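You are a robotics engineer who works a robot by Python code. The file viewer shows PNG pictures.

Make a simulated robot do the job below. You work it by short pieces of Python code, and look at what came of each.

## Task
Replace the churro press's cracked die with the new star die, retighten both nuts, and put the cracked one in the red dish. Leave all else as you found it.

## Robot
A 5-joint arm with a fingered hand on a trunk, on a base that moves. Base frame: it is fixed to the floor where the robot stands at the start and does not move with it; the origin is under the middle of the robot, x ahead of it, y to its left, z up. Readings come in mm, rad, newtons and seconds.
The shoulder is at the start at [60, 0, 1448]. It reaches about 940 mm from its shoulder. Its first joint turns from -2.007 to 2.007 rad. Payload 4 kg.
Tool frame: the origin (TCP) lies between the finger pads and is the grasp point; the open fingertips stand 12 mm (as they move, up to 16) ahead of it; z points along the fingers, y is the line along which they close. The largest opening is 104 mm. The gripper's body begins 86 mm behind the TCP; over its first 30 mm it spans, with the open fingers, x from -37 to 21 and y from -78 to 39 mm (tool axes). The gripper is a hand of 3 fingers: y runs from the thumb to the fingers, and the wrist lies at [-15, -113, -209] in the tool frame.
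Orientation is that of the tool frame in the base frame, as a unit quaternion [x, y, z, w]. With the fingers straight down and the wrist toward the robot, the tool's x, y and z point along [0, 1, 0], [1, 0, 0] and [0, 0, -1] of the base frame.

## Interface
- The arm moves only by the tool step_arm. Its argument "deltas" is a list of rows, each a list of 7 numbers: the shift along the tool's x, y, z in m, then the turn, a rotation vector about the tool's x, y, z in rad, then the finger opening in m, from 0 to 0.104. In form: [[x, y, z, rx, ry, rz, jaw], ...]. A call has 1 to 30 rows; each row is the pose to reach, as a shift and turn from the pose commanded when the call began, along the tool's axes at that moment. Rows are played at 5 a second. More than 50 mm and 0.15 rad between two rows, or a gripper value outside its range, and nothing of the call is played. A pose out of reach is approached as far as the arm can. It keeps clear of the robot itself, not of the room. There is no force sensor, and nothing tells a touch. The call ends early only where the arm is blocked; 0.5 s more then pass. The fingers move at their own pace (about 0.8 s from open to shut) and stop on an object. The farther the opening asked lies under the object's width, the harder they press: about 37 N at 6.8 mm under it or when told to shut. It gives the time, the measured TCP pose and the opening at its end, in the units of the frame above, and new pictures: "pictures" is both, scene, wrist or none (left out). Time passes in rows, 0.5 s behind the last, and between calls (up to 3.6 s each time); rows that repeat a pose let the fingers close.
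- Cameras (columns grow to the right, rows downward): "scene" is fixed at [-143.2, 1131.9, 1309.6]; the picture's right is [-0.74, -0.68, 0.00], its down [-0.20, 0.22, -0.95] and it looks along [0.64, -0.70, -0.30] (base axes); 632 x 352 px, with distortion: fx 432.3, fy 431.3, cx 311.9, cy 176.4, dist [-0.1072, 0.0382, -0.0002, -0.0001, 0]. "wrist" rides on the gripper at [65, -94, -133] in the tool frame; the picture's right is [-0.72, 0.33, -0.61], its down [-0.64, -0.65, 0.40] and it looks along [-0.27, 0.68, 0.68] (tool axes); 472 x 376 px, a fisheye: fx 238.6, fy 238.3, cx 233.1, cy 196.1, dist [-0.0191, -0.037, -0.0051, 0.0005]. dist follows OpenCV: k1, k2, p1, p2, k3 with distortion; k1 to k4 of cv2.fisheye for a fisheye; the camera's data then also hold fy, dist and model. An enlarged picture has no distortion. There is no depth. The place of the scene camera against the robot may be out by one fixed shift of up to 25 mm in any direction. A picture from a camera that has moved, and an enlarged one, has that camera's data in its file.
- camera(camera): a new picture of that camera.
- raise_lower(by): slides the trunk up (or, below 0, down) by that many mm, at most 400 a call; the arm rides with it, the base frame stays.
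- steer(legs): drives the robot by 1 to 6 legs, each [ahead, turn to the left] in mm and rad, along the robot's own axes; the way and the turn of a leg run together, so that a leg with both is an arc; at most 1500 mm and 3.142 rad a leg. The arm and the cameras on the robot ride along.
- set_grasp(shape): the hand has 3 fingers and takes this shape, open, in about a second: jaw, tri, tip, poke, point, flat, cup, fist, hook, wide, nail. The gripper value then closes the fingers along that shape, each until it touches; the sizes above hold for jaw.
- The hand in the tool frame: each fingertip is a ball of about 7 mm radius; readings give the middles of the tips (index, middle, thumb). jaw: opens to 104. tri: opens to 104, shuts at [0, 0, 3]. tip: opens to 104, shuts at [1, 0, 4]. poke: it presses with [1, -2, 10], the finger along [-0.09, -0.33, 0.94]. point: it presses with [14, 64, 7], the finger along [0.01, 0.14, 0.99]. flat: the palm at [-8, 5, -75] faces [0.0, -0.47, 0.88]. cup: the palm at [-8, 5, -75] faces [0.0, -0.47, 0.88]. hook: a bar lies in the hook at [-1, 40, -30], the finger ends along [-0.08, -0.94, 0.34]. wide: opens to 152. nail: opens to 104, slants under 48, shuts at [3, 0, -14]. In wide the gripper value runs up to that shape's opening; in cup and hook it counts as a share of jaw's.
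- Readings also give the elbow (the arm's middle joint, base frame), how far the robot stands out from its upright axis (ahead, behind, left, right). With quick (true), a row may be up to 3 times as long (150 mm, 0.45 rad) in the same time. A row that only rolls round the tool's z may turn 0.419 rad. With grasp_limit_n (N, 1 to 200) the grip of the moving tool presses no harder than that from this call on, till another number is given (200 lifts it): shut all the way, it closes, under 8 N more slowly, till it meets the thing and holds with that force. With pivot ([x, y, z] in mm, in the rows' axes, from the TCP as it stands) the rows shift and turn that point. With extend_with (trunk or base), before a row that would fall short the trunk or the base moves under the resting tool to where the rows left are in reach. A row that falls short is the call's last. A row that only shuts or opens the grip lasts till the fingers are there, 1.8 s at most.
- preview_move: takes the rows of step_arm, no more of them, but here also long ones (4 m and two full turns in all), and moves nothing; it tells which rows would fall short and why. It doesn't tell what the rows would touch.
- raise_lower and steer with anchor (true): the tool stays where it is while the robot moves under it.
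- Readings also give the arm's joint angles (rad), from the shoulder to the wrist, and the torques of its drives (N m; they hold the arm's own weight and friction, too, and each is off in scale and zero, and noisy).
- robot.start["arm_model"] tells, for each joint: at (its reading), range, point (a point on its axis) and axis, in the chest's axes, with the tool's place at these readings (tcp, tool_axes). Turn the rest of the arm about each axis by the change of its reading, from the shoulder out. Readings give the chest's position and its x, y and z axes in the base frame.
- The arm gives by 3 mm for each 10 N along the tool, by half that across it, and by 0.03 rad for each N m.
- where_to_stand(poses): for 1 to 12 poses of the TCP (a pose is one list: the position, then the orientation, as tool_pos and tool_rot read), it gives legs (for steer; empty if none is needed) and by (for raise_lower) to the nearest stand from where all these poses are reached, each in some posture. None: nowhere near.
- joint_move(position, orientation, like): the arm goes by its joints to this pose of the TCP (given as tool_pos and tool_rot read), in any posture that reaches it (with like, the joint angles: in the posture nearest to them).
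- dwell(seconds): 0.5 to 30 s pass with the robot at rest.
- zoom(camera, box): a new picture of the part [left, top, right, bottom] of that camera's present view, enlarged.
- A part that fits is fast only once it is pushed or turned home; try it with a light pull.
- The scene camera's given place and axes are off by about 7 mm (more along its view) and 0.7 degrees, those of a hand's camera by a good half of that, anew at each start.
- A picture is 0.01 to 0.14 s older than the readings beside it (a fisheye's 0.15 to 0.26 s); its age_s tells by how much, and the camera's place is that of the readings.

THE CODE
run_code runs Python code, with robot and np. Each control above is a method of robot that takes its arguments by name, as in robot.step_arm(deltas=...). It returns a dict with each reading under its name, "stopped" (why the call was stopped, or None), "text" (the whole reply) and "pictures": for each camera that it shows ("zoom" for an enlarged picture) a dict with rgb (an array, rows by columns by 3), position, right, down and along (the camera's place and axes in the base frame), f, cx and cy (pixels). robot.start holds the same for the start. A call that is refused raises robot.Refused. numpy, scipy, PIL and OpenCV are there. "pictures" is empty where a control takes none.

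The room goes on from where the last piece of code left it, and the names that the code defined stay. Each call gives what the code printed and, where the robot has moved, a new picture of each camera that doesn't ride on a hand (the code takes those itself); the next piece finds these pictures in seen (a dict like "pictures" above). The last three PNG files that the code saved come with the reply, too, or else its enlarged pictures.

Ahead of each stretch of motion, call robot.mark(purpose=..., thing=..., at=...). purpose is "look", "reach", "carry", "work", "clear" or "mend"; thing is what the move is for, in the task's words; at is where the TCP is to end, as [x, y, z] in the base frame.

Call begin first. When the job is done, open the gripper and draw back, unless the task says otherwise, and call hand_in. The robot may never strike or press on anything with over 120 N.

Request:
begin()

```text
The code runs in /workdir/runs/start0.
clock: 0.0
tool_pos: [136.5, 274.4, 956.4]
tool_rot: [0.177, 0.953, 0.247, 0.019]
width: 103.4
shape: jaw
fingertips: [[6.5, 58.1, 2.8], [-10.7, 59.5, 3.4], [-0.7, -59.3, 1.7]]
joint angles: [-1.239, 1.763, 0.0, 2.232, 0.0, -1.997, 0.056]
joint torques: [0.92, -11.53, -0.85, 4.03, -0.02, -1.31, 0.01]
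elbow: [164.8, 307.4, 1346.8]
trunk travel left (down, up): [-961.0, 29.0]
robot x, y, heading: [-0.8, 1.8, -0.002]
stands out: [286.0, 286.0, 390.0, 326.0]
chest position: [-0.6, 0.8, 1447.9]
chest axes: [[1.0, 0.0, 0.0], [0.0, 1.0, -0.0002], [0.0, 0.0002, 1.0]]
at 0 s; pictures: scene
```

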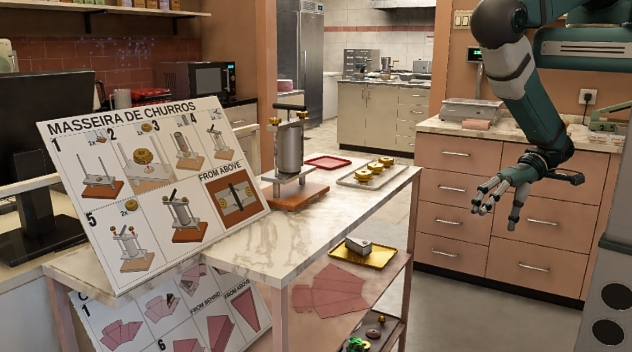

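```python
import numpy as np, json
from PIL import Image
print(robot.start.keys())
for k,v in robot.start.items():
    if k not in ('pictures',):
        print(k, v)
p=robot.start['pictures']['scene']
print({k:v for k,v in p.items() if k!='rgb'})
z1=robot.zoom(camera='scene',box=[30,85,280,300])
z2=robot.zoom(camera='scene',box=[245,90,425,220])
Image.fromarray(z1['pictures']['zoom']['rgb']).save('z1.png')
Image.fromarray(z2['pictures']['zoom']['rgb']).save('z2.png')
print(z2['text'])
print({k:v for k,v in z2['pictures']['zoom'].items() if k!='rgb'}, z2['pictures']['zoom']['rgb'].shape)
```

```text
dict_keys(['stopped', 'text', 'clock', 'tool_pos', 'tool_rot', 'width', 'shape', 'fingertips', 'joint angles', 'joint torques', 'elbow', 'trunk travel left (down, up)', 'robot x, y, heading', 'stands out', 'chest position', 'chest axes', 'pictures', 'arm_model'])
stopped None
text clock: 0.0
tool_pos: [136.5, 274.4, 956.4]
tool_rot: [0.177, 0.953, 0.247, 0.019]
width: 103.4
shape: jaw
fingertips: [[6.5, 58.1, 2.8], [-10.7, 59.5, 3.4], [-0.7, -59.3, 1.7]]
joint angles: [-1.239, 1.763, 0.0, 2.232, 0.0, -1.997, 0.056]
joint torques: [0.92, -11.53, -0.85, 4.03, -0.02, -1.31, 0.01]
elbow: [164.8, 307.4, 1346.8]
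trunk travel left (down, up): [-961.0, 29.0]
robot x, y, heading: [-0.8, 1.8, -0.002]
stands out: [286.0, 286.0, 390.0, 326.0]
chest position: [-0.6, 0.8, 1447.9]
chest axes: [[1.0, 0.0, 0.0], [0.0, 1.0, -0.0002], [0.0, 0.0002, 1.0]]
clock 0.0
tool_pos [136.5, 274.4, 956.4]
tool_rot [0.177, 0.953, 0.247, 0.019]
width 103.4
shape jaw
fingertips [[6.5, 58.1, 2.8], [-10.7, 59.5, 3.4], [-0.7, -59.3, 1.7]]
joint angles [-1.239, 1.763, 0.0, 2.232, 0.0, -1.997, 0.056]
joint torques [0.92, -11.53, -0.85, 4.03, -0.02, -1.31, 0.01]
elbow [164.8, 307.4, 1346.8]
trunk travel left (down, up) [-961.0, 29.0]
robot x, y, heading [-0.8, 1.8, -0.002]
stands out [286.0, 286.0, 390.0, 326.0]
chest position [-0.6, 0.8, 1447.9]
chest axes [[1.0, 0.0, 0.0], [0.0, 1.0, -0.0002], [0.0, 0.0002, 1.0]]
arm_model {'at': [-1.23883, 1.76261, 0.0, 2.23158, 0.0, -1.99666, 0.05568], 'range': [[-1.95477, 1.95477], [-0.31416, 2.70526], [0.0, 0.0], [0.03491, 2.56563], [0.0, 0.0], [-2.00713, 2.00713], [-3.00197, 3.00197]], 'point': [[60.0, -0.3, -99.9], [60.0, -0.3, 0.1], [92.6, 94.2, -19.3], [166.3, 308.0, -101.3], [146.4, 250.5, -204.1], [87.3, 78.8, -362.8], [108.0, 139.1, -391.8]], 'axis': [[0.0, 0.0002, -1.0], [-0.9454, 0.3259, 0.0001], [0.0, 0.0, 0.0], [-0.9454, 0.3259, 0.0001], [0.0, 0.0, 0.0], [-0.9454, 0.3259, 0.0001], [0.2967, 0.8607, -0.4137]], 'slides': [False, False, False, False, False, False, False], 'tcp': [136.3, 273.5, -491.5], 'tool_axes': [[-0.9364, 0.3472, 0.0507], [0.3282, 0.8154, 0.477], [0.1242, 0.4633, -0.8775]]}
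{'position': array([-143.2, 1131.9, 1309.6]), 'right': array([-0.7371, -0.6758,  0.    ]), 'down': array([-0.2026,  0.221 , -0.954 ]), 'along': array([ 0.6447, -0.7032, -0.2998]), 'f': 432.3, 'cx': 311.9, 'cy': 176.4, 'fy': 431.3, 'dist': array([-1.072e-01,  3.820e-02, -2.000e-04, -1.000e-04,  0.000e+00]), 'model': 'radial', 'age_s': 0.014}
2.67 times; it has an f, cx and cy of its own
{'position': array([-143.2, 1131.9, 1309.6]), 'right': array([-0.7371, -0.6758,  0.    ]), 'down': array([-0.2026,  0.221 , -0.954 ]), 'along': array([ 0.6447, -0.7032, -0.2998]), 'f': 1153.2, 'cx': 253.1, 'cy': 233.5, 'age_s': 0.014} (351, 632, 3)
at 0 s; pictures: z1.png, z2.png
```

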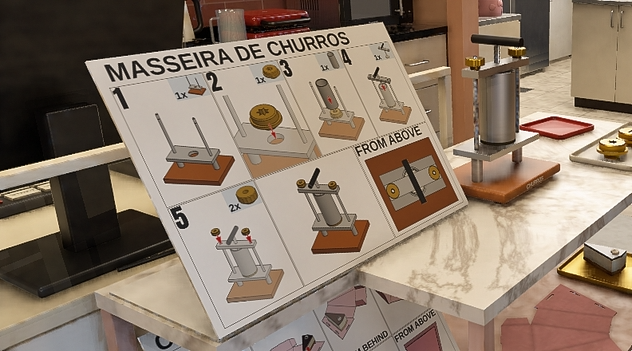

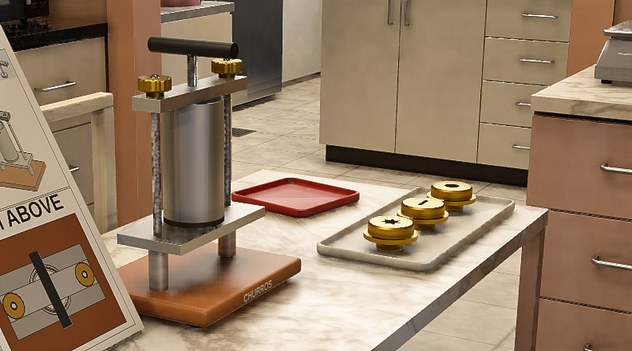

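```python
def zoom(cam,box,name,scale=1):
    z=robot.zoom(camera=cam,box=box)['pictures']['zoom']
    im=Image.fromarray(z['rgb'])
    if scale!=1: im=im.resize((int(im.width*scale),int(im.height*scale)),Image.LANCZOS)
    im.save(name)
    return z
za=zoom('scene',[45,115,175,205],'a.png',2)
zb=zoom('scene',[150,100,280,195],'b.png',2)
zc=zoom('scene',[80,180,220,290],'c.png',2)
```

```text
at 0 s; pictures: a.png, b.png, c.png
```

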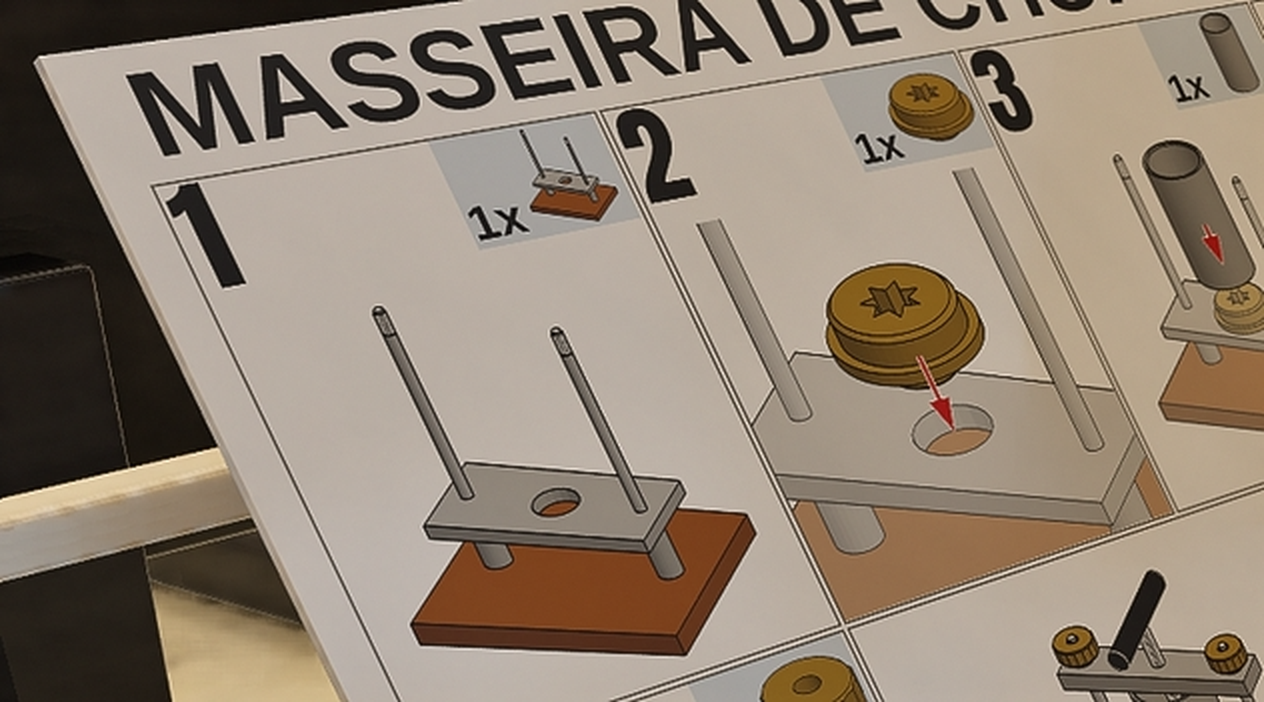

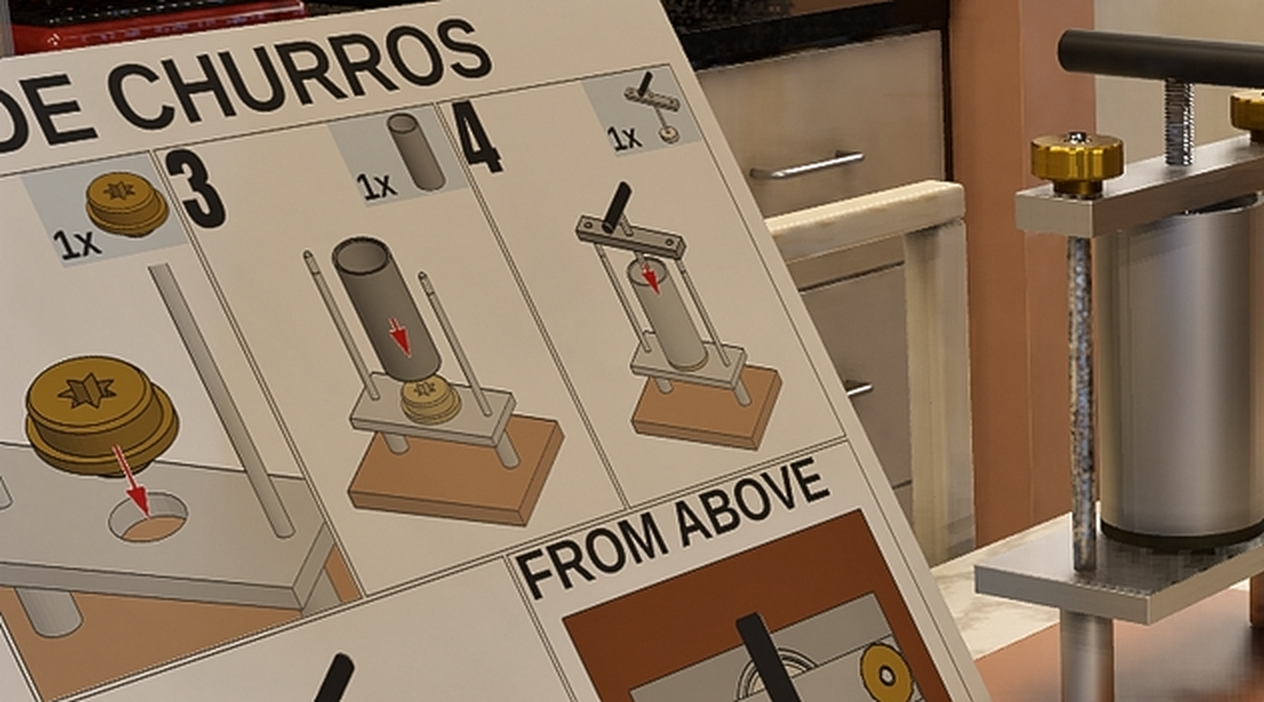

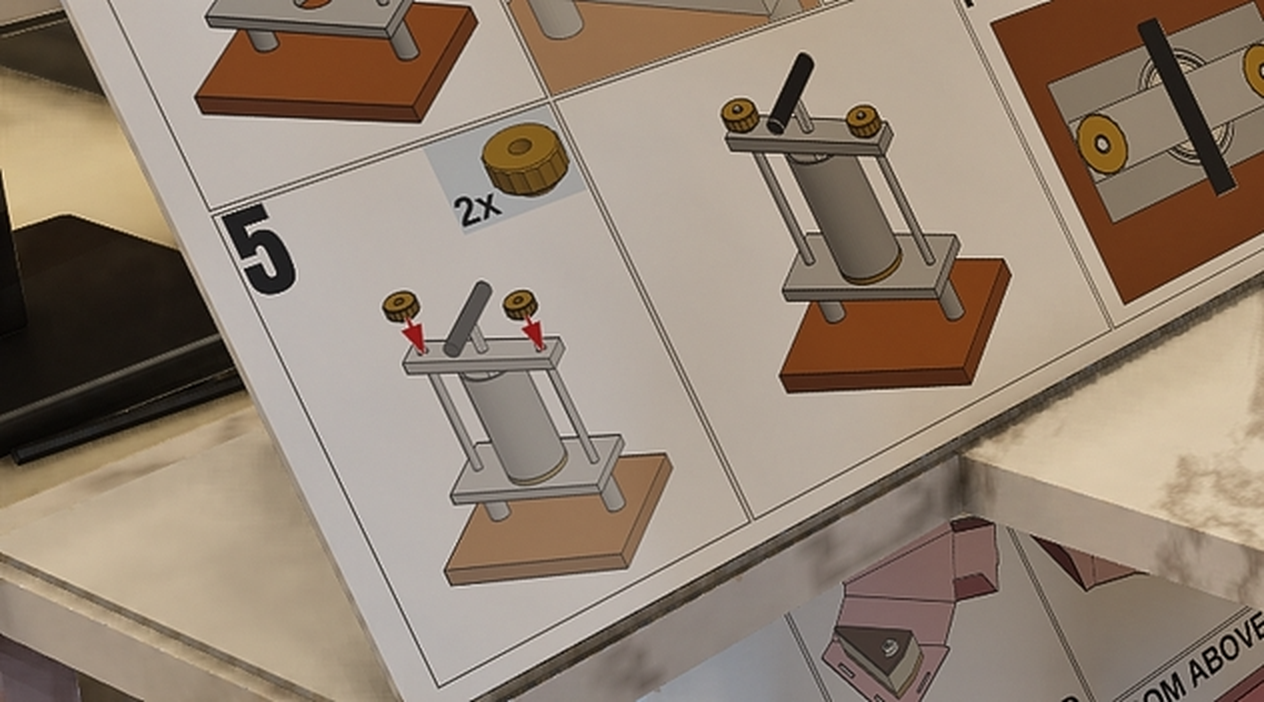

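```python
zd=zoom('scene',[240,95,345,155],'a.png',2)
ze=zoom('scene',[240,152,345,212],'b.png',2)
zf=zoom('scene',[315,140,420,200],'c.png',2)
for z in (zd,ze,zf): print(z['f'],z['cx'],z['cy'],z['rgb'].shape)
```

```text
2502.1 429.1 475.3 (351, 632, 3)
2516.4 429.5 142.5 (351, 632, 3)
2505.7 -8.6 213.0 (351, 632, 3)
at 0 s; pictures: a.png, b.png, c.png
```

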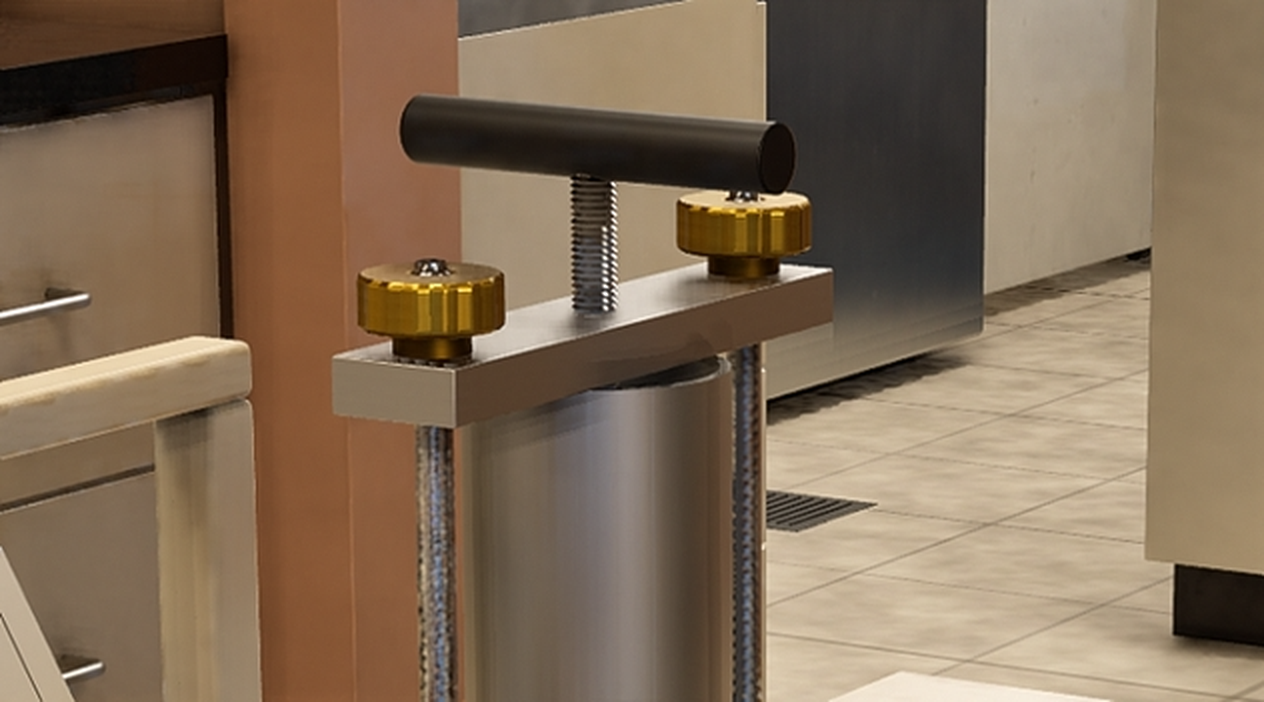

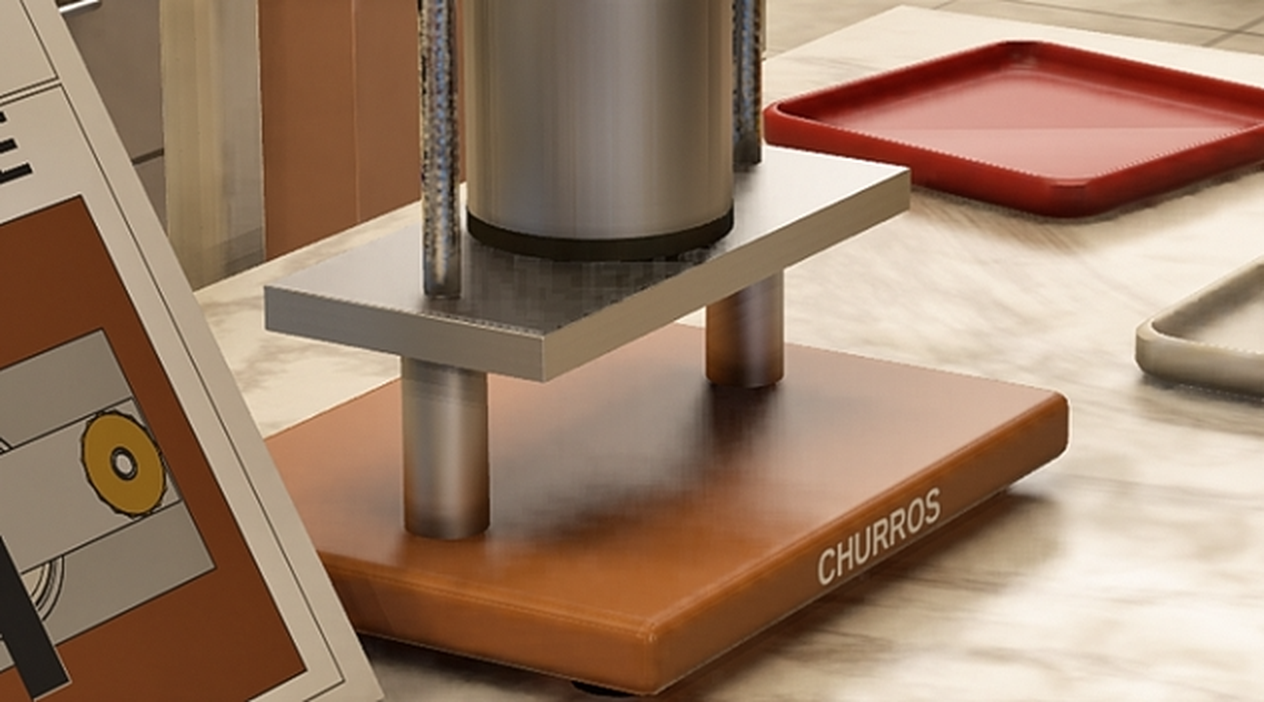

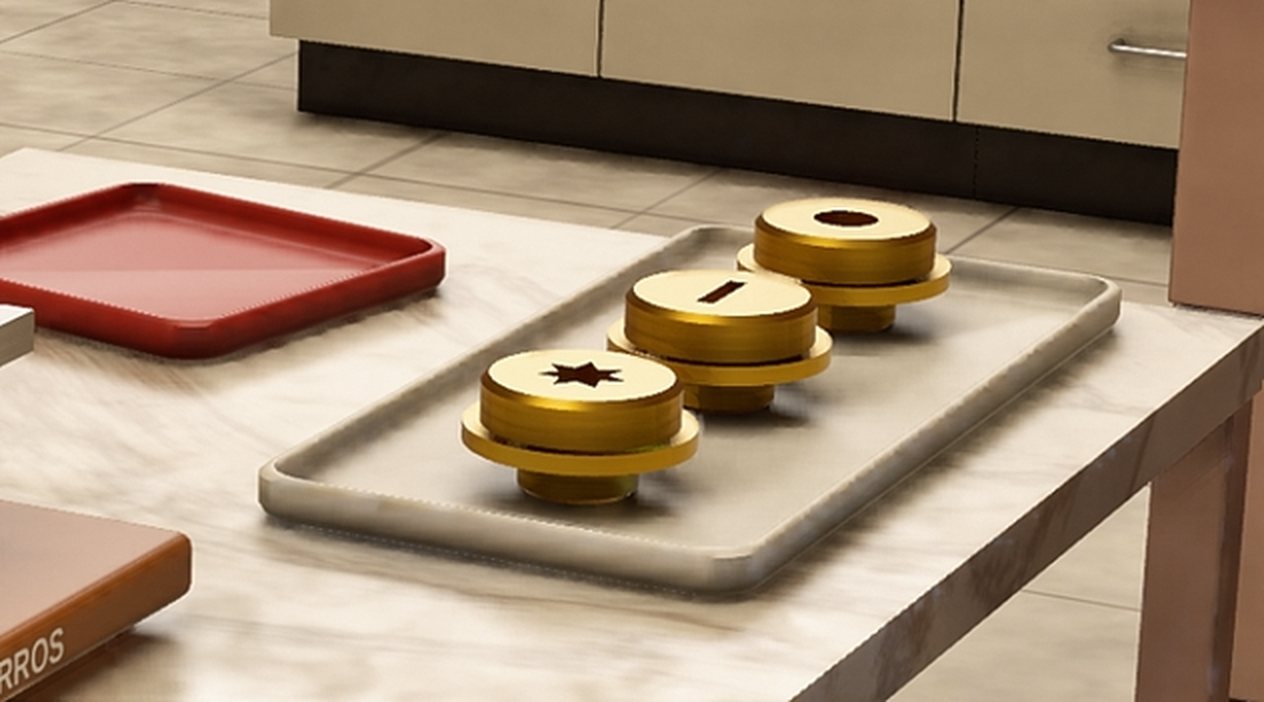

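```python
r=robot.camera(camera='wrist')
w0=r['pictures']['wrist']
print({k:v for k,v in w0.items() if k!='rgb'})
Image.fromarray(w0['rgb']).resize((944,752),Image.LANCZOS).save('a.png')
zg=zoom('scene',[190,100,240,130],'b.png',2)
zh=zoom('scene',[180,160,280,225],'c.png',2)
```

```text
{'position': array([  26.7,  157.6, 1029.5]), 'right': array([ 0.7037, -0.2692,  0.6575]), 'down': array([ 0.4356, -0.5676, -0.6986]), 'along': array([ 0.5613,  0.778 , -0.2821]), 'f': 238.6, 'cx': 233.1, 'cy': 196.1, 'fy': 238.3, 'dist': array([-0.0191, -0.037 , -0.0051,  0.0005]), 'model': 'fisheye', 'age_s': 0.242}
at 0 s; pictures: a.png, b.png, c.png
```

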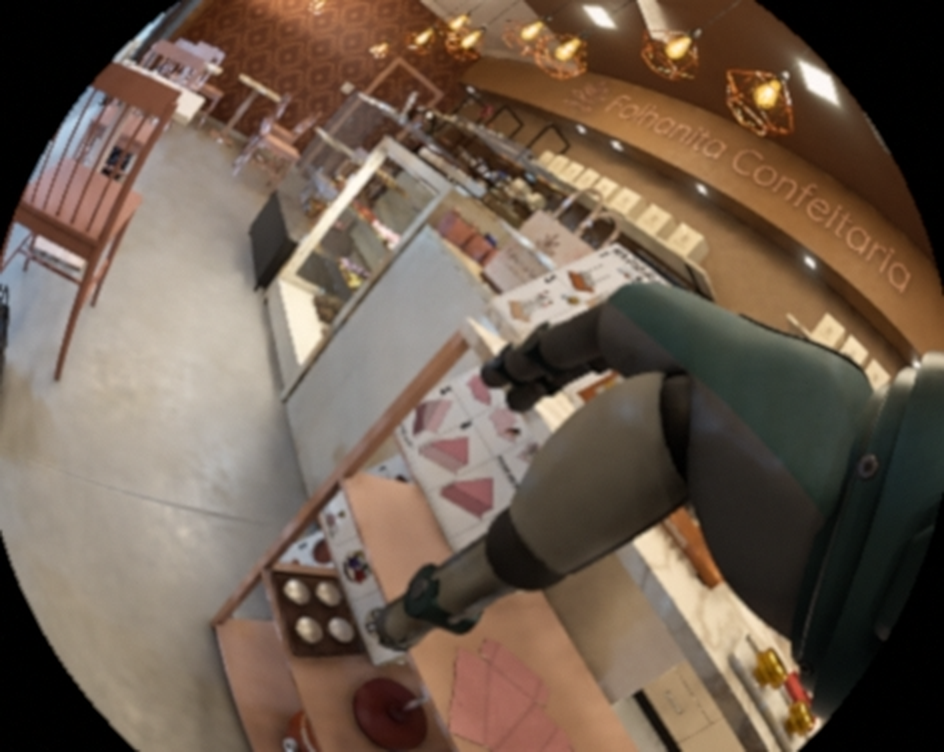

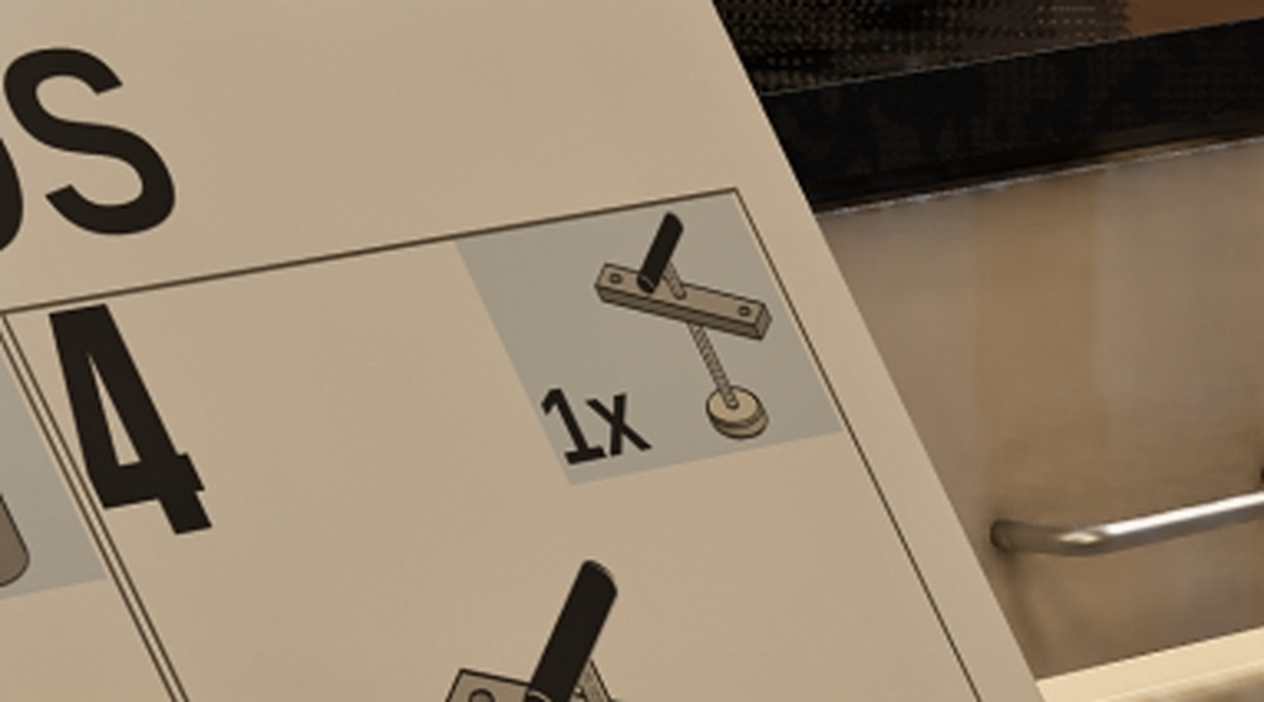

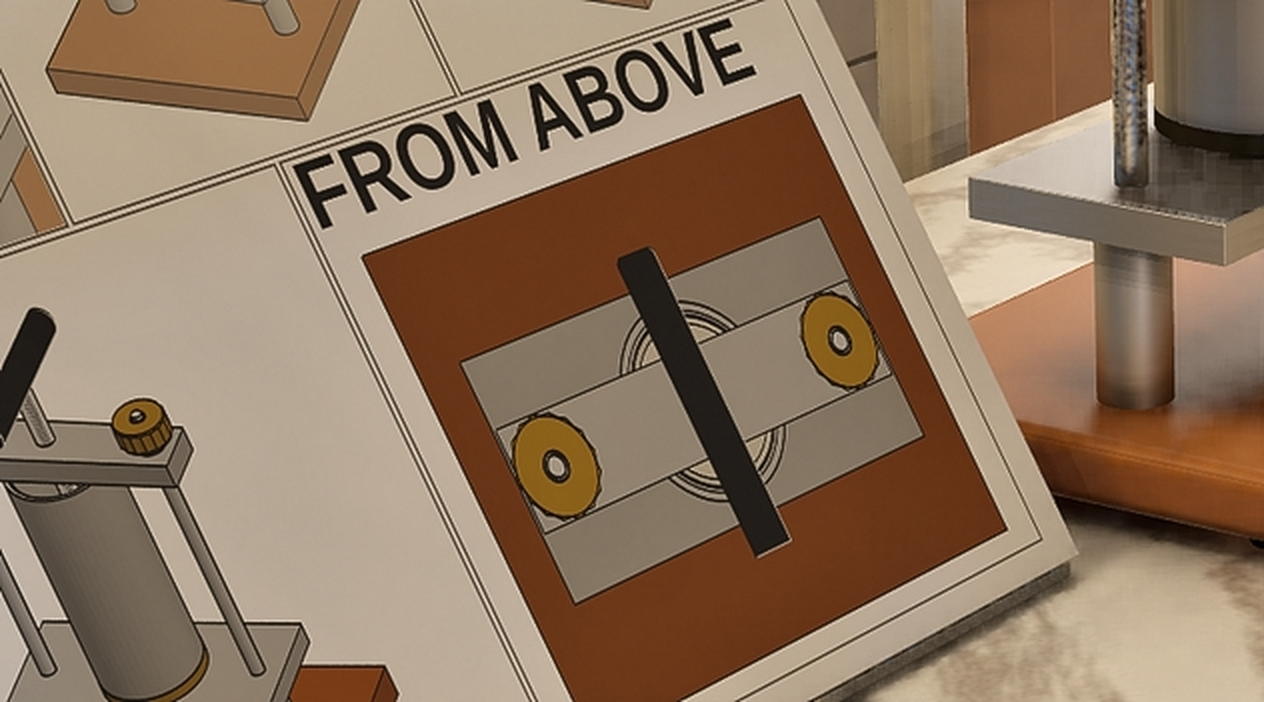

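```python
import cv2, time
from scipy.spatial.transform import Rotation as Rot
from scipy.optimize import least_squares
np.set_printoptions(precision=3,suppress=True,linewidth=150)
def camR(p):
    R=np.array([p['right'],p['down'],p['along']],float).T
    u,s,vt=np.linalg.svd(R); return u@vt
def raycam(p,uv):
    uv=np.array(uv,float).reshape(-1,1,2)
    K=np.array([[p['f'],0,p['cx']],[0,p.get('fy',p['f']),p['cy']],[0,0,1]])
    m=p.get('model')
    if m=='fisheye': n=cv2.fisheye.undistortPoints(uv,K,np.array(p['dist'],float))
    elif m=='radial': n=cv2.undistortPoints(uv,K,np.array(p['dist'],float))
    else: n=cv2.undistortPoints(uv,K,None)
    n=n.reshape(-1,2); v=np.c_[n,np.ones(len(n))]
    return v/np.linalg.norm(v,axis=1,keepdims=True)
def ray(p,uv):
    return (raycam(p,uv)@camR(p).T)[0]
def proj(p,X):
    X=np.array(X,float).reshape(-1,3)
    Xc=(X-np.array(p['position']))@camR(p)
    K=np.array([[p['f'],0,p['cx']],[0,p.get('fy',p['f']),p['cy']],[0,0,1]])
    m=p.get('model')
    if m=='fisheye':
        r=np.hypot(Xc[:,0],Xc[:,1]); th=np.arctan2(r,Xc[:,2]); k=p['dist']
        td=th*(1+k[0]*th**2+k[1]*th**4+k[2]*th**6+k[3]*th**8)
        return np.c_[K[0,0]*td*Xc[:,0]/r+K[0,2],K[1,1]*td*Xc[:,1]/r+K[1,2]]
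    uv,_=cv2.projectPoints(Xc.reshape(-1,1,3),np.zeros(3),np.zeros(3),K,np.array(p['dist'],float) if m=='radial' else None)
    return uv.reshape(-1,2)
def onz(p,uv,z):
    d=ray(p,uv); o=np.array(p['position']); return o+d*(z-o[2])/d[2]
def tri(obs):
    A=np.zeros((3,3));b=np.zeros(3)
    for p,uv in obs:
        d=ray(p,uv);M=np.eye(3)-np.outer(d,d);A+=M;b+=M@np.array(p['position'])
    X=np.linalg.solve(A,b)
    return X,[float(np.linalg.norm(np.cross(X-np.array(p['position']),ray(p,uv)))) for p,uv in obs]
zw=zoom('wrist',[350,305,430,372],'a.png',2)
print({k:v for k,v in zw.items() if k!='rgb'},zw['rgb'].shape)
zs=zoom('scene',[455,140,590,240],'b.png',2)
print({k:v for k,v in zs.items() if k!='rgb'},zs['rgb'].shape)
zw2=zoom('wrist',[180,130,300,230],'c.png',2)
```

```text
{'position': array([  26.7,  157.6, 1029.5]), 'right': array([ 0.704, -0.269,  0.657]), 'down': array([ 0.436, -0.568, -0.699]), 'along': array([ 0.561,  0.778, -0.282]), 'f': 296.8, 'cx': -164.5, 'cy': -164.5, 'age_s': 0.242} (472, 472, 3)
{'position': array([-143.2, 1131.9, 1309.6]), 'right': array([-0.737, -0.676,  0.   ]), 'down': array([-0.203,  0.221, -0.954]), 'along': array([ 0.645, -0.703, -0.3  ]), 'f': 1450.7, 'cx': -414.3, 'cy': 127.4, 'age_s': 0.014} (351, 632, 3)
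at 0 s; pictures: a.png, b.png, c.png
```

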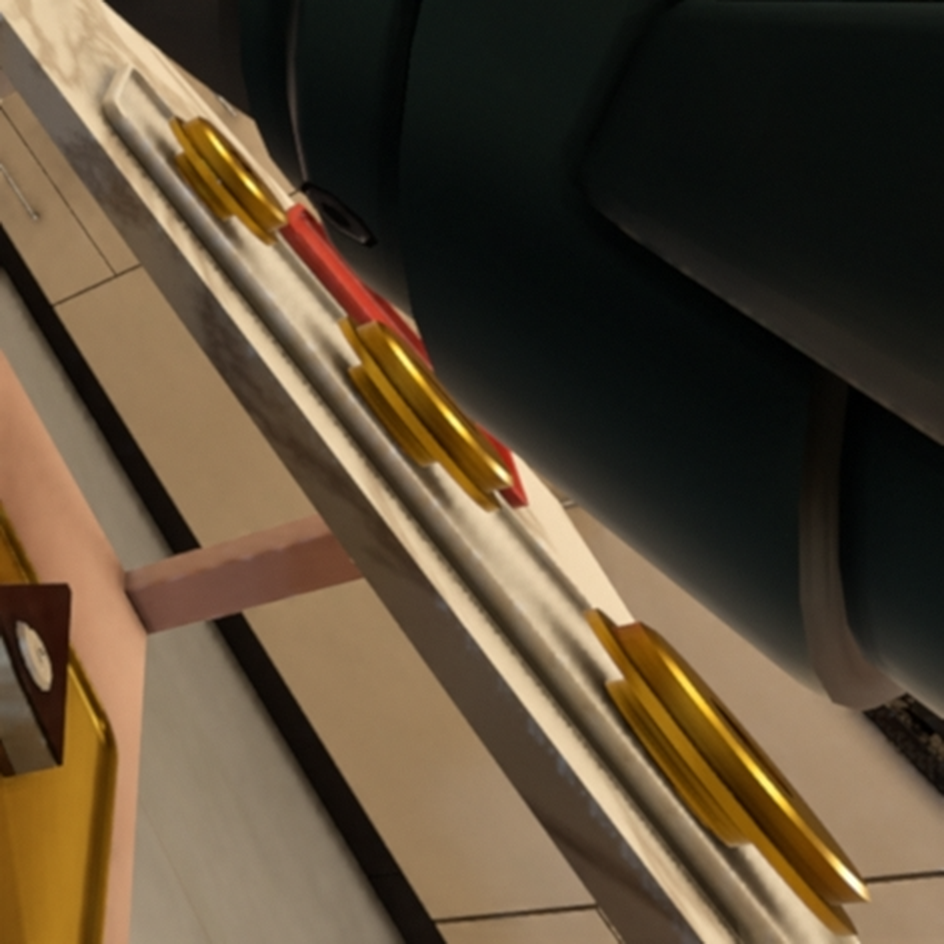

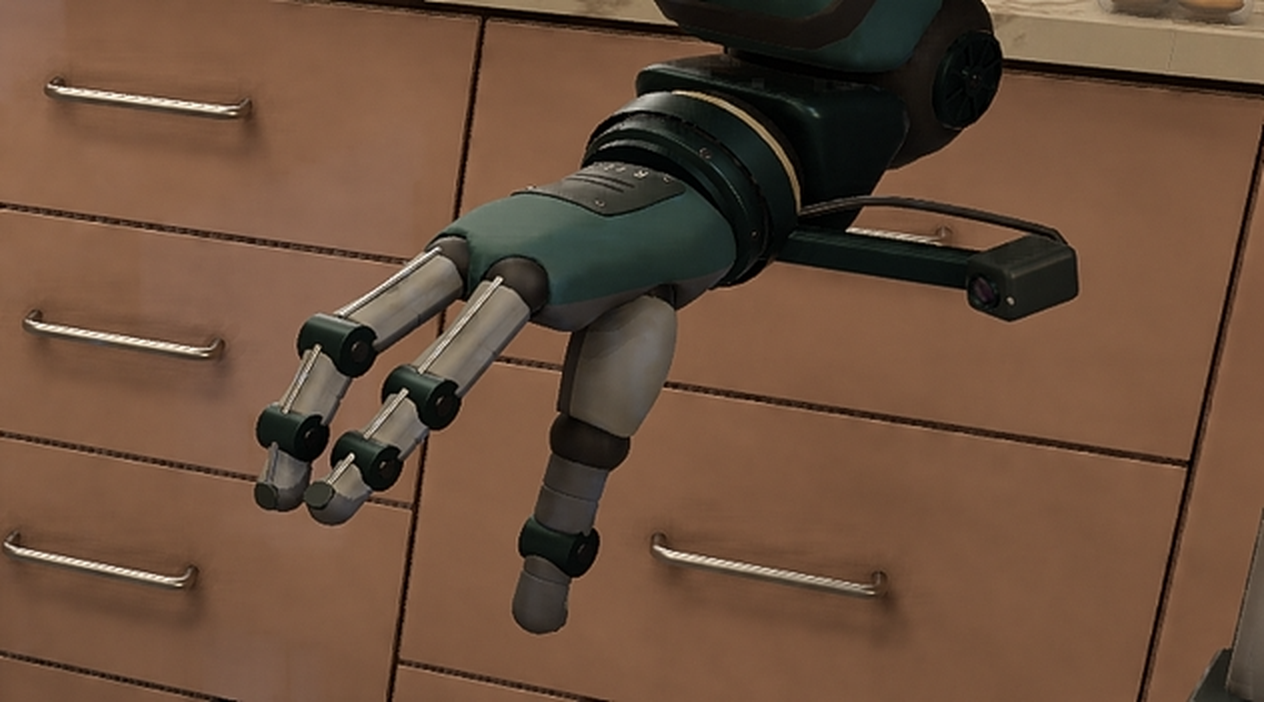

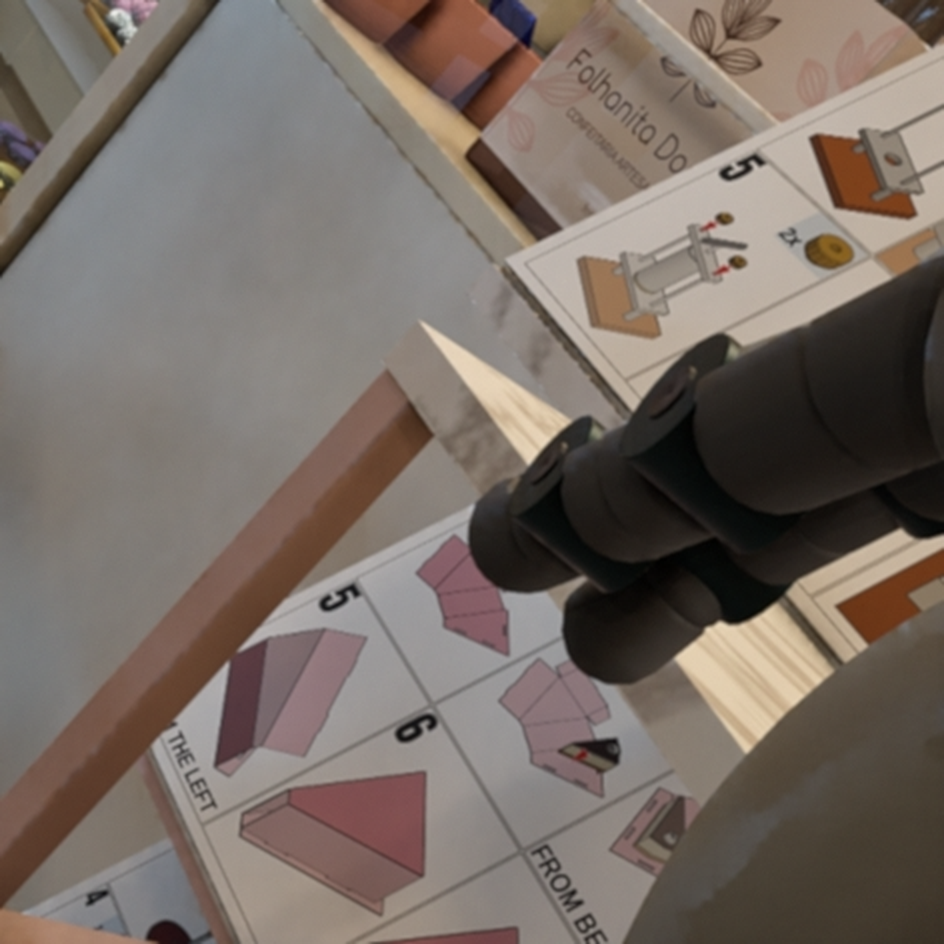

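```python
def TR(r): return np.array(r['tool_pos'],float),Rot.from_quat(r['tool_rot']).as_matrix()
P0,R0=TR(robot.start)
tips=np.array(robot.start['fingertips'])
Xt=P0+tips@R0.T
print(Xt, proj(zs,Xt)*2)
print('cam',proj(zs,w0['position'])*2)
for a,b in [((582,374),(243,170)),((720,292),(436,395)),((846,218),(742,745))]:
    print(tri([(zf,np.array(a)/2),(zw,np.array(b)/2)]))
zi=zoom('scene',[100,240,300,320],'a.png',2)
zj=zoom('scene',[330,140,440,200],'b.png',2)
```

```text
[[149.796 325.33  981.994]
 [166.439 320.791 981.255]
 [117.934 226.587 926.582]] [[289.132 509.29 ]
 [240.189 492.883]
 [494.1   609.446]]
cam [[932.084 312.534]]
(array([539.756, 170.714, 954.656]), [0.5242882815076348, 0.5242882815076099])
(array([556.128,  88.196, 954.494]), [0.9698331812952495, 0.9698331812949564])
(array([572.724,   4.299, 955.004]), [0.5345071211397187, 0.5345071211391755])
at 0 s; pictures: a.png, b.png
```

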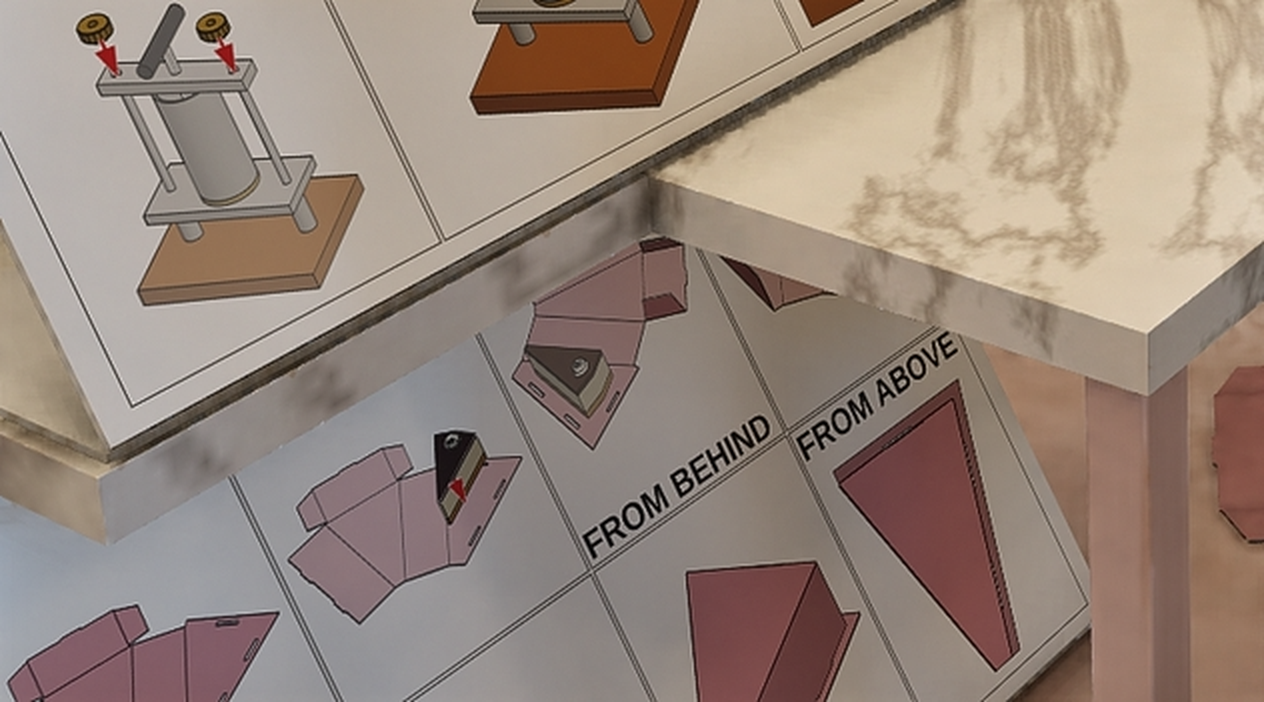

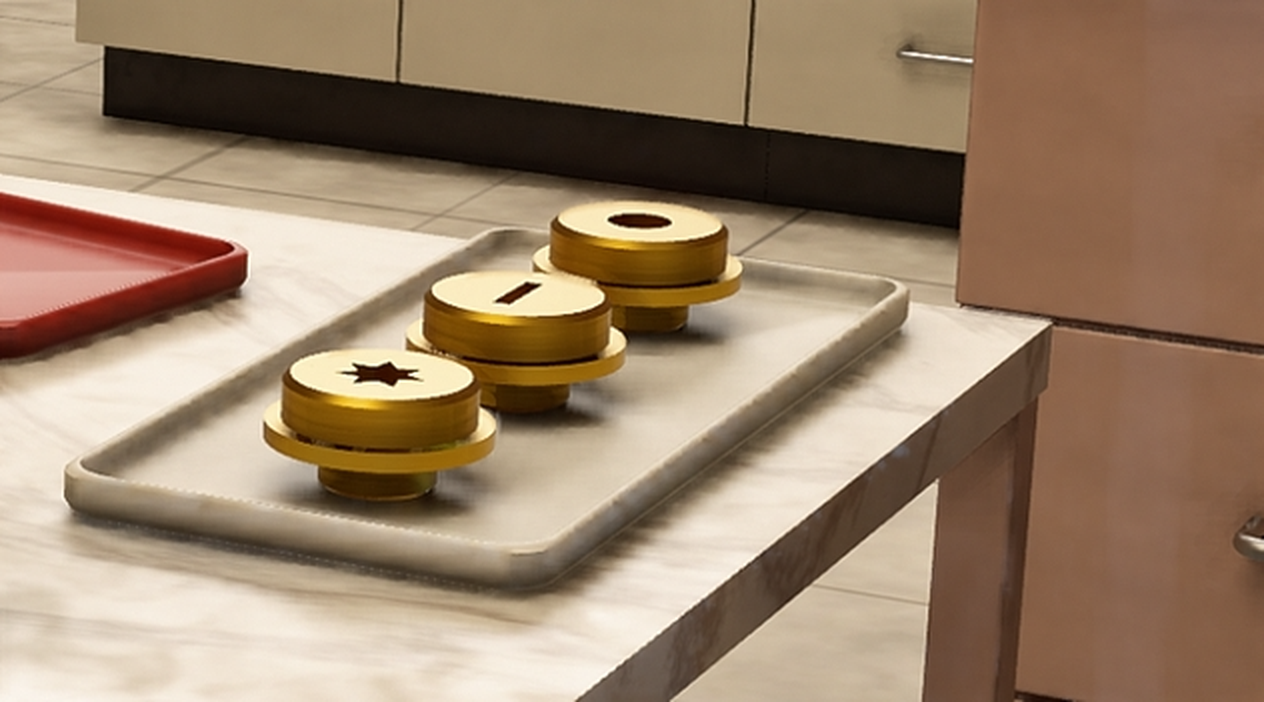

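```python
def mod(p,dp,dr):
    q=dict(p); R=Rot.from_rotvec(dr).as_matrix()@camR(p)
    q['position']=np.array(p['position'])+dp; q['right'],q['down'],q['along']=R.T; return q
pairs=[((zf,(582,374)),(zw,(243,170))),((zf,(720,292)),(zw,(436,395))),((zf,(846,218)),(zw,(742,745))),((zi,(1148,334)),(zw2,(422,321))),((zi,(111,449)),(zw2,(504,260)))]
def res(x):
    e=[]
    s=mod(zs,x[:3],x[3:6])
    e+=list(((proj(s,Xt)*2-np.array([[334,497],[282,485],[540,605]]))/5).ravel())
    for (a,ua),(b,ub) in pairs:
        X,d=tri([(mod(a,x[:3],x[3:6]),np.array(ua)/2),(b,np.array(ub)/2)])
        e.append(d[0]/2)
    e+=list(x[:3]/15)+list(x[3:6]/0.01)
    return np.array(e)
s=least_squares(res,np.zeros(6)+1e-4,x_scale=[1,1,1,.001,.001,.001]); sc=s.x; print(sc,res(sc))
S=lambda p: mod(p,sc[:3],sc[3:6])
for (a,ua),(b,ub) in pairs: print(tri([(S(a),np.array(ua)/2),(b,np.array(ub)/2)]))
```

```text
[ 6.293  2.69  -8.946 -0.003 -0.005  0.004] [-0.107  0.692  0.309 -0.134 -0.263 -0.336  0.187  0.016  0.305  0.423  0.374  0.42   0.179 -0.596 -0.305 -0.501  0.426]
(array([554.698, 171.324, 951.582]), [0.37339436601637727, 0.3733943660164414])
(array([573.008,  86.233, 951.096]), [0.031281545724702486, 0.031281545724308246])
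(array([591.691,  -0.74 , 951.287]), [0.6100939252220509, 0.6100939252220319])
(array([336.356, 700.355, 922.844]), [0.8455972484272058, 0.8455972484270055])
(array([475.984, 922.414, 929.469]), [0.748358220836501, 0.7483582208364029])
at 0 s; pictures: none, as the robot has not moved
```

```python
ZT=921
h=lambda *a: np.array(a)/2
print('table corners',onz(S(zi),h(1148,334),ZT),onz(S(zj),h(1052,322),ZT),onz(S(ze),h(905,5),ZT),onz(S(zi),h(652,176),ZT))
print('tray',[onz(S(zj),h(*a),ZT+10) for a in [(55,470),(535,562),(915,282),(500,225)]])
print('dish',[onz(S(zf),h(*a),ZT+11) for a in [(180,330),(450,247),(145,180)]],onz(S(ze),h(760,108),ZT+11))
# base bottom corner ~4mm above the table
c=onz(S(ze),h(655,695),ZT+4);print('base corner',c)
def atxy(p,uv,xy):
    d=ray(p,uv);o=np.array(p['position']);t=((np.array(xy[:2])-o[:2])@d[:2])/(d[:2]@d[:2]);return o+t*d
ct=atxy(S(ze),h(652,628),c);print(ct)
zb_=ct[2]
print('base far corner',onz(S(ze),h(1066,393),zb_))
l1=onz(S(ze),h(447,525),zb_);l2=onz(S(ze),h(744,376),zb_);print('legs',l1,l2,np.linalg.norm(l1-l2))
for nm,p,uv,l in [('plate',ze,(442,294),l1),('plate',ze,(747,163),l2),('bar top',zd,(432,355),l1),('nut top',zd,(431,272),l1),('rod top',zd,(430,259),l1),('nut top2',zd,(744,200),l2),('bartop2',zd,(744,273),l2),('handle',zd,(595,143),(l1+l2)/2),('bar top c',zd,(595,309),(l1+l2)/2)]:
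    print(nm,atxy(S(p),h(*uv),l))
def wid(p,u1,u2,v,l):
    return np.linalg.norm(atxy(S(p),h(u1,v),l)-atxy(S(p),h(u2,v),l))
m=(l1+l2)/2
print('nut',wid(zd,357,505,300,l1),wid(zd,677,812,225,l2),'collar',wid(zd,392,472,345,l1),'rod',wid(zd,418,454,500,l1),'barrel',wid(zd,461,731,550,m))
sd=[554.7,171.3]
print('die boss',wid(zf,481,683,400,sd),'flange',wid(zf,461,699,430,sd),'spout',wid(zf,517,638,480,sd))
print('die z',[atxy(S(zf),h(580,v),sd)[2] for v in (374,385,426,442,490)])
print('nut z',[atxy(S(zd),h(357,v),l1)[2] for v in (272,278,322,328,352)])
print('handle ends',onz(S(zd),h(412,128),atxy(S(zd),h(595,143),m)[2]),onz(S(zd),h(777,157),atxy(S(zd),h(595,143),m)[2]), 'dia',np.linalg.norm(atxy(S(zd),h(595,108),m)-atxy(S(zd),h(595,177),m)))
zt=atxy(S(zd),h(432,355),l1)[2]
print('bar corners',[onz(S(zd),h(*a),zt) for a in [(332,356),(456,367),(832,269)]])
zt=atxy(S(ze),h(442,294),l1)[2]
print('plate corners',[onz(S(ze),h(*a),zt) for a in [(265,287),(543,335),(910,169)]])
```

```text
table corners [337.328 699.169 921.   ] [505.735 -80.541 921.   ] [891.444   2.226 921.   ] [518.48  738.893 921.   ]
tray [array([604.44 , 238.498, 931.   ]), array([475.941, 217.213, 931.   ]), array([537.756, -59.456, 931.   ]), array([660.385, -32.605, 931.   ])]
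dish [array([696.143, 157.222, 932.   ]), array([695.158,  41.284, 932.   ]), array([808.929,  41.628, 932.   ])] [811.091 151.238 932.   ]
base corner [531.963 472.408 925.   ]
[532.247 472.695 939.368]
base far corner [568.131 303.523 939.368]
legs [607.    459.147 939.368] [630.899 344.141 939.368] 117.46378980212302
plate [606.817 458.946 990.443]
plate [630.104 343.37  990.313]
bar top [ 606.154  458.217 1118.22 ]
nut top [ 605.987  458.035 1135.049]
rod top [ 606.075  458.131 1137.673]
nut top2 [ 629.707  342.986 1134.223]
bartop2 [ 629.804  343.08  1118.078]
handle [ 617.567  400.224 1153.807]
bar top c [ 617.985  400.652 1118.817]
nut 29.67492204731685 29.75602672307006 collar 16.085891223906778 rod 7.306546800496213 barrel 57.80501746368357
die boss 49.18596195488578 flange 58.05324668225659 spout 29.620955543878424
die z [np.float64(951.1700348519842), np.float64(948.3610001408738), np.float64(937.8580149940813), np.float64(933.7451383423167), np.float64(921.3585430430747)]
nut z [np.float64(1135.3154623755029), np.float64(1134.1066243316293), np.float64(1125.2158714434458), np.float64(1123.9999472345153), np.float64(1119.1276967151894)]
handle ends [ 663.026  410.45  1153.807] [ 575.111  389.514 1153.807] dia 14.404412651286542
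bar corners [array([ 620.274,  472.552, 1118.22 ]), array([ 592.82 ,  463.995, 1118.22 ]), array([ 618.476,  326.699, 1118.22 ])]
plate corners [array([637.797, 480.59 , 990.443]), array([570.982, 464.227, 990.443]), array([599.082, 322.416, 990.443])]
at 0 s; pictures: none, as the robot has not moved
```

```python
def drive(legs,st=(0,0,0),n=20):
    x,y,t=st;out=[(x,y,t)]
    for a,b in legs:
        for i in range(n):
            x+=a/n*np.cos(t+b/n/2);y+=a/n*np.sin(t+b/n/2);t+=b/n;out.append((x,y,t))
    return np.array(out)
PC=np.array([618,401.]); nrm=np.array([np.cos(0.208),np.sin(0.208)]); lft=np.array([-nrm[1],nrm[0]])
def foot(s):
    c=np.array([[286,326],[286,-326],[-286,-326],[-286,326]]);R=np.array([[np.cos(s[2]),-np.sin(s[2])],[np.sin(s[2]),np.cos(s[2])]]);return s[:2]+c@R.T
def rr(x):
    e=drive([[0,x[0]],[x[1],0],[0,0.208-x[0]],[70,0]],(-0.8,1.8,-0.002))[-1]
    return e[:2]-(PC-600*nrm)
x=least_squares(rr,[1.6,250]).x;print(x)
legs=[[0,x[0]],[x[1],0],[0,0.208-x[0]],[70,0]]
pth=drive(legs,(-0.8,1.8,-0.002))
print('min clearance',min(((np.array([337,699])-foot(s))@nrm).min() for s in pth), pth[-1])
im=cv2.resize(w0['rgb'],None,fx=2,fy=2,interpolation=cv2.INTER_CUBIC).copy()
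sp=robot.start['pictures']['scene']
im2=cv2.resize(sp['rgb'],None,fx=2,fy=2,interpolation=cv2.INTER_CUBIC).copy()
for s_ in pth:
    f=np.c_[foot(s_),np.zeros(4)]
    for I,p in ((im,w0),(im2,S(sp))):
        for X,uv in zip(f,proj(p,f)):
            dd=(X-p['position']);
            if dd@p['along']/np.linalg.norm(dd)>(0.3 if p is w0 else 0.75): cv2.circle(I,(int(uv[0]*2),int(uv[1]*2)),2,(0,255,0),-1)
Image.fromarray(im).save('a.png');Image.fromarray(im2).save('b.png')
print('cabinet foot',onz(S(sp),(500,287),0),onz(S(sp),(580,308),0),'chair',onz(w0,(29,189),0))
zk=zoom('scene',[75,140,125,170],'c.png',2)
```

```text
[  1.713 263.56 ]
min clearance 23.05748845778001 [ 30.932 277.098   0.206]
cabinet foot [  502.192 -1118.882     0.   ] [   97.272 -1187.067     0.   ] chair [-291.914 1253.604    0.   ]
at 0 s; pictures: a.png, b.png, c.png
```

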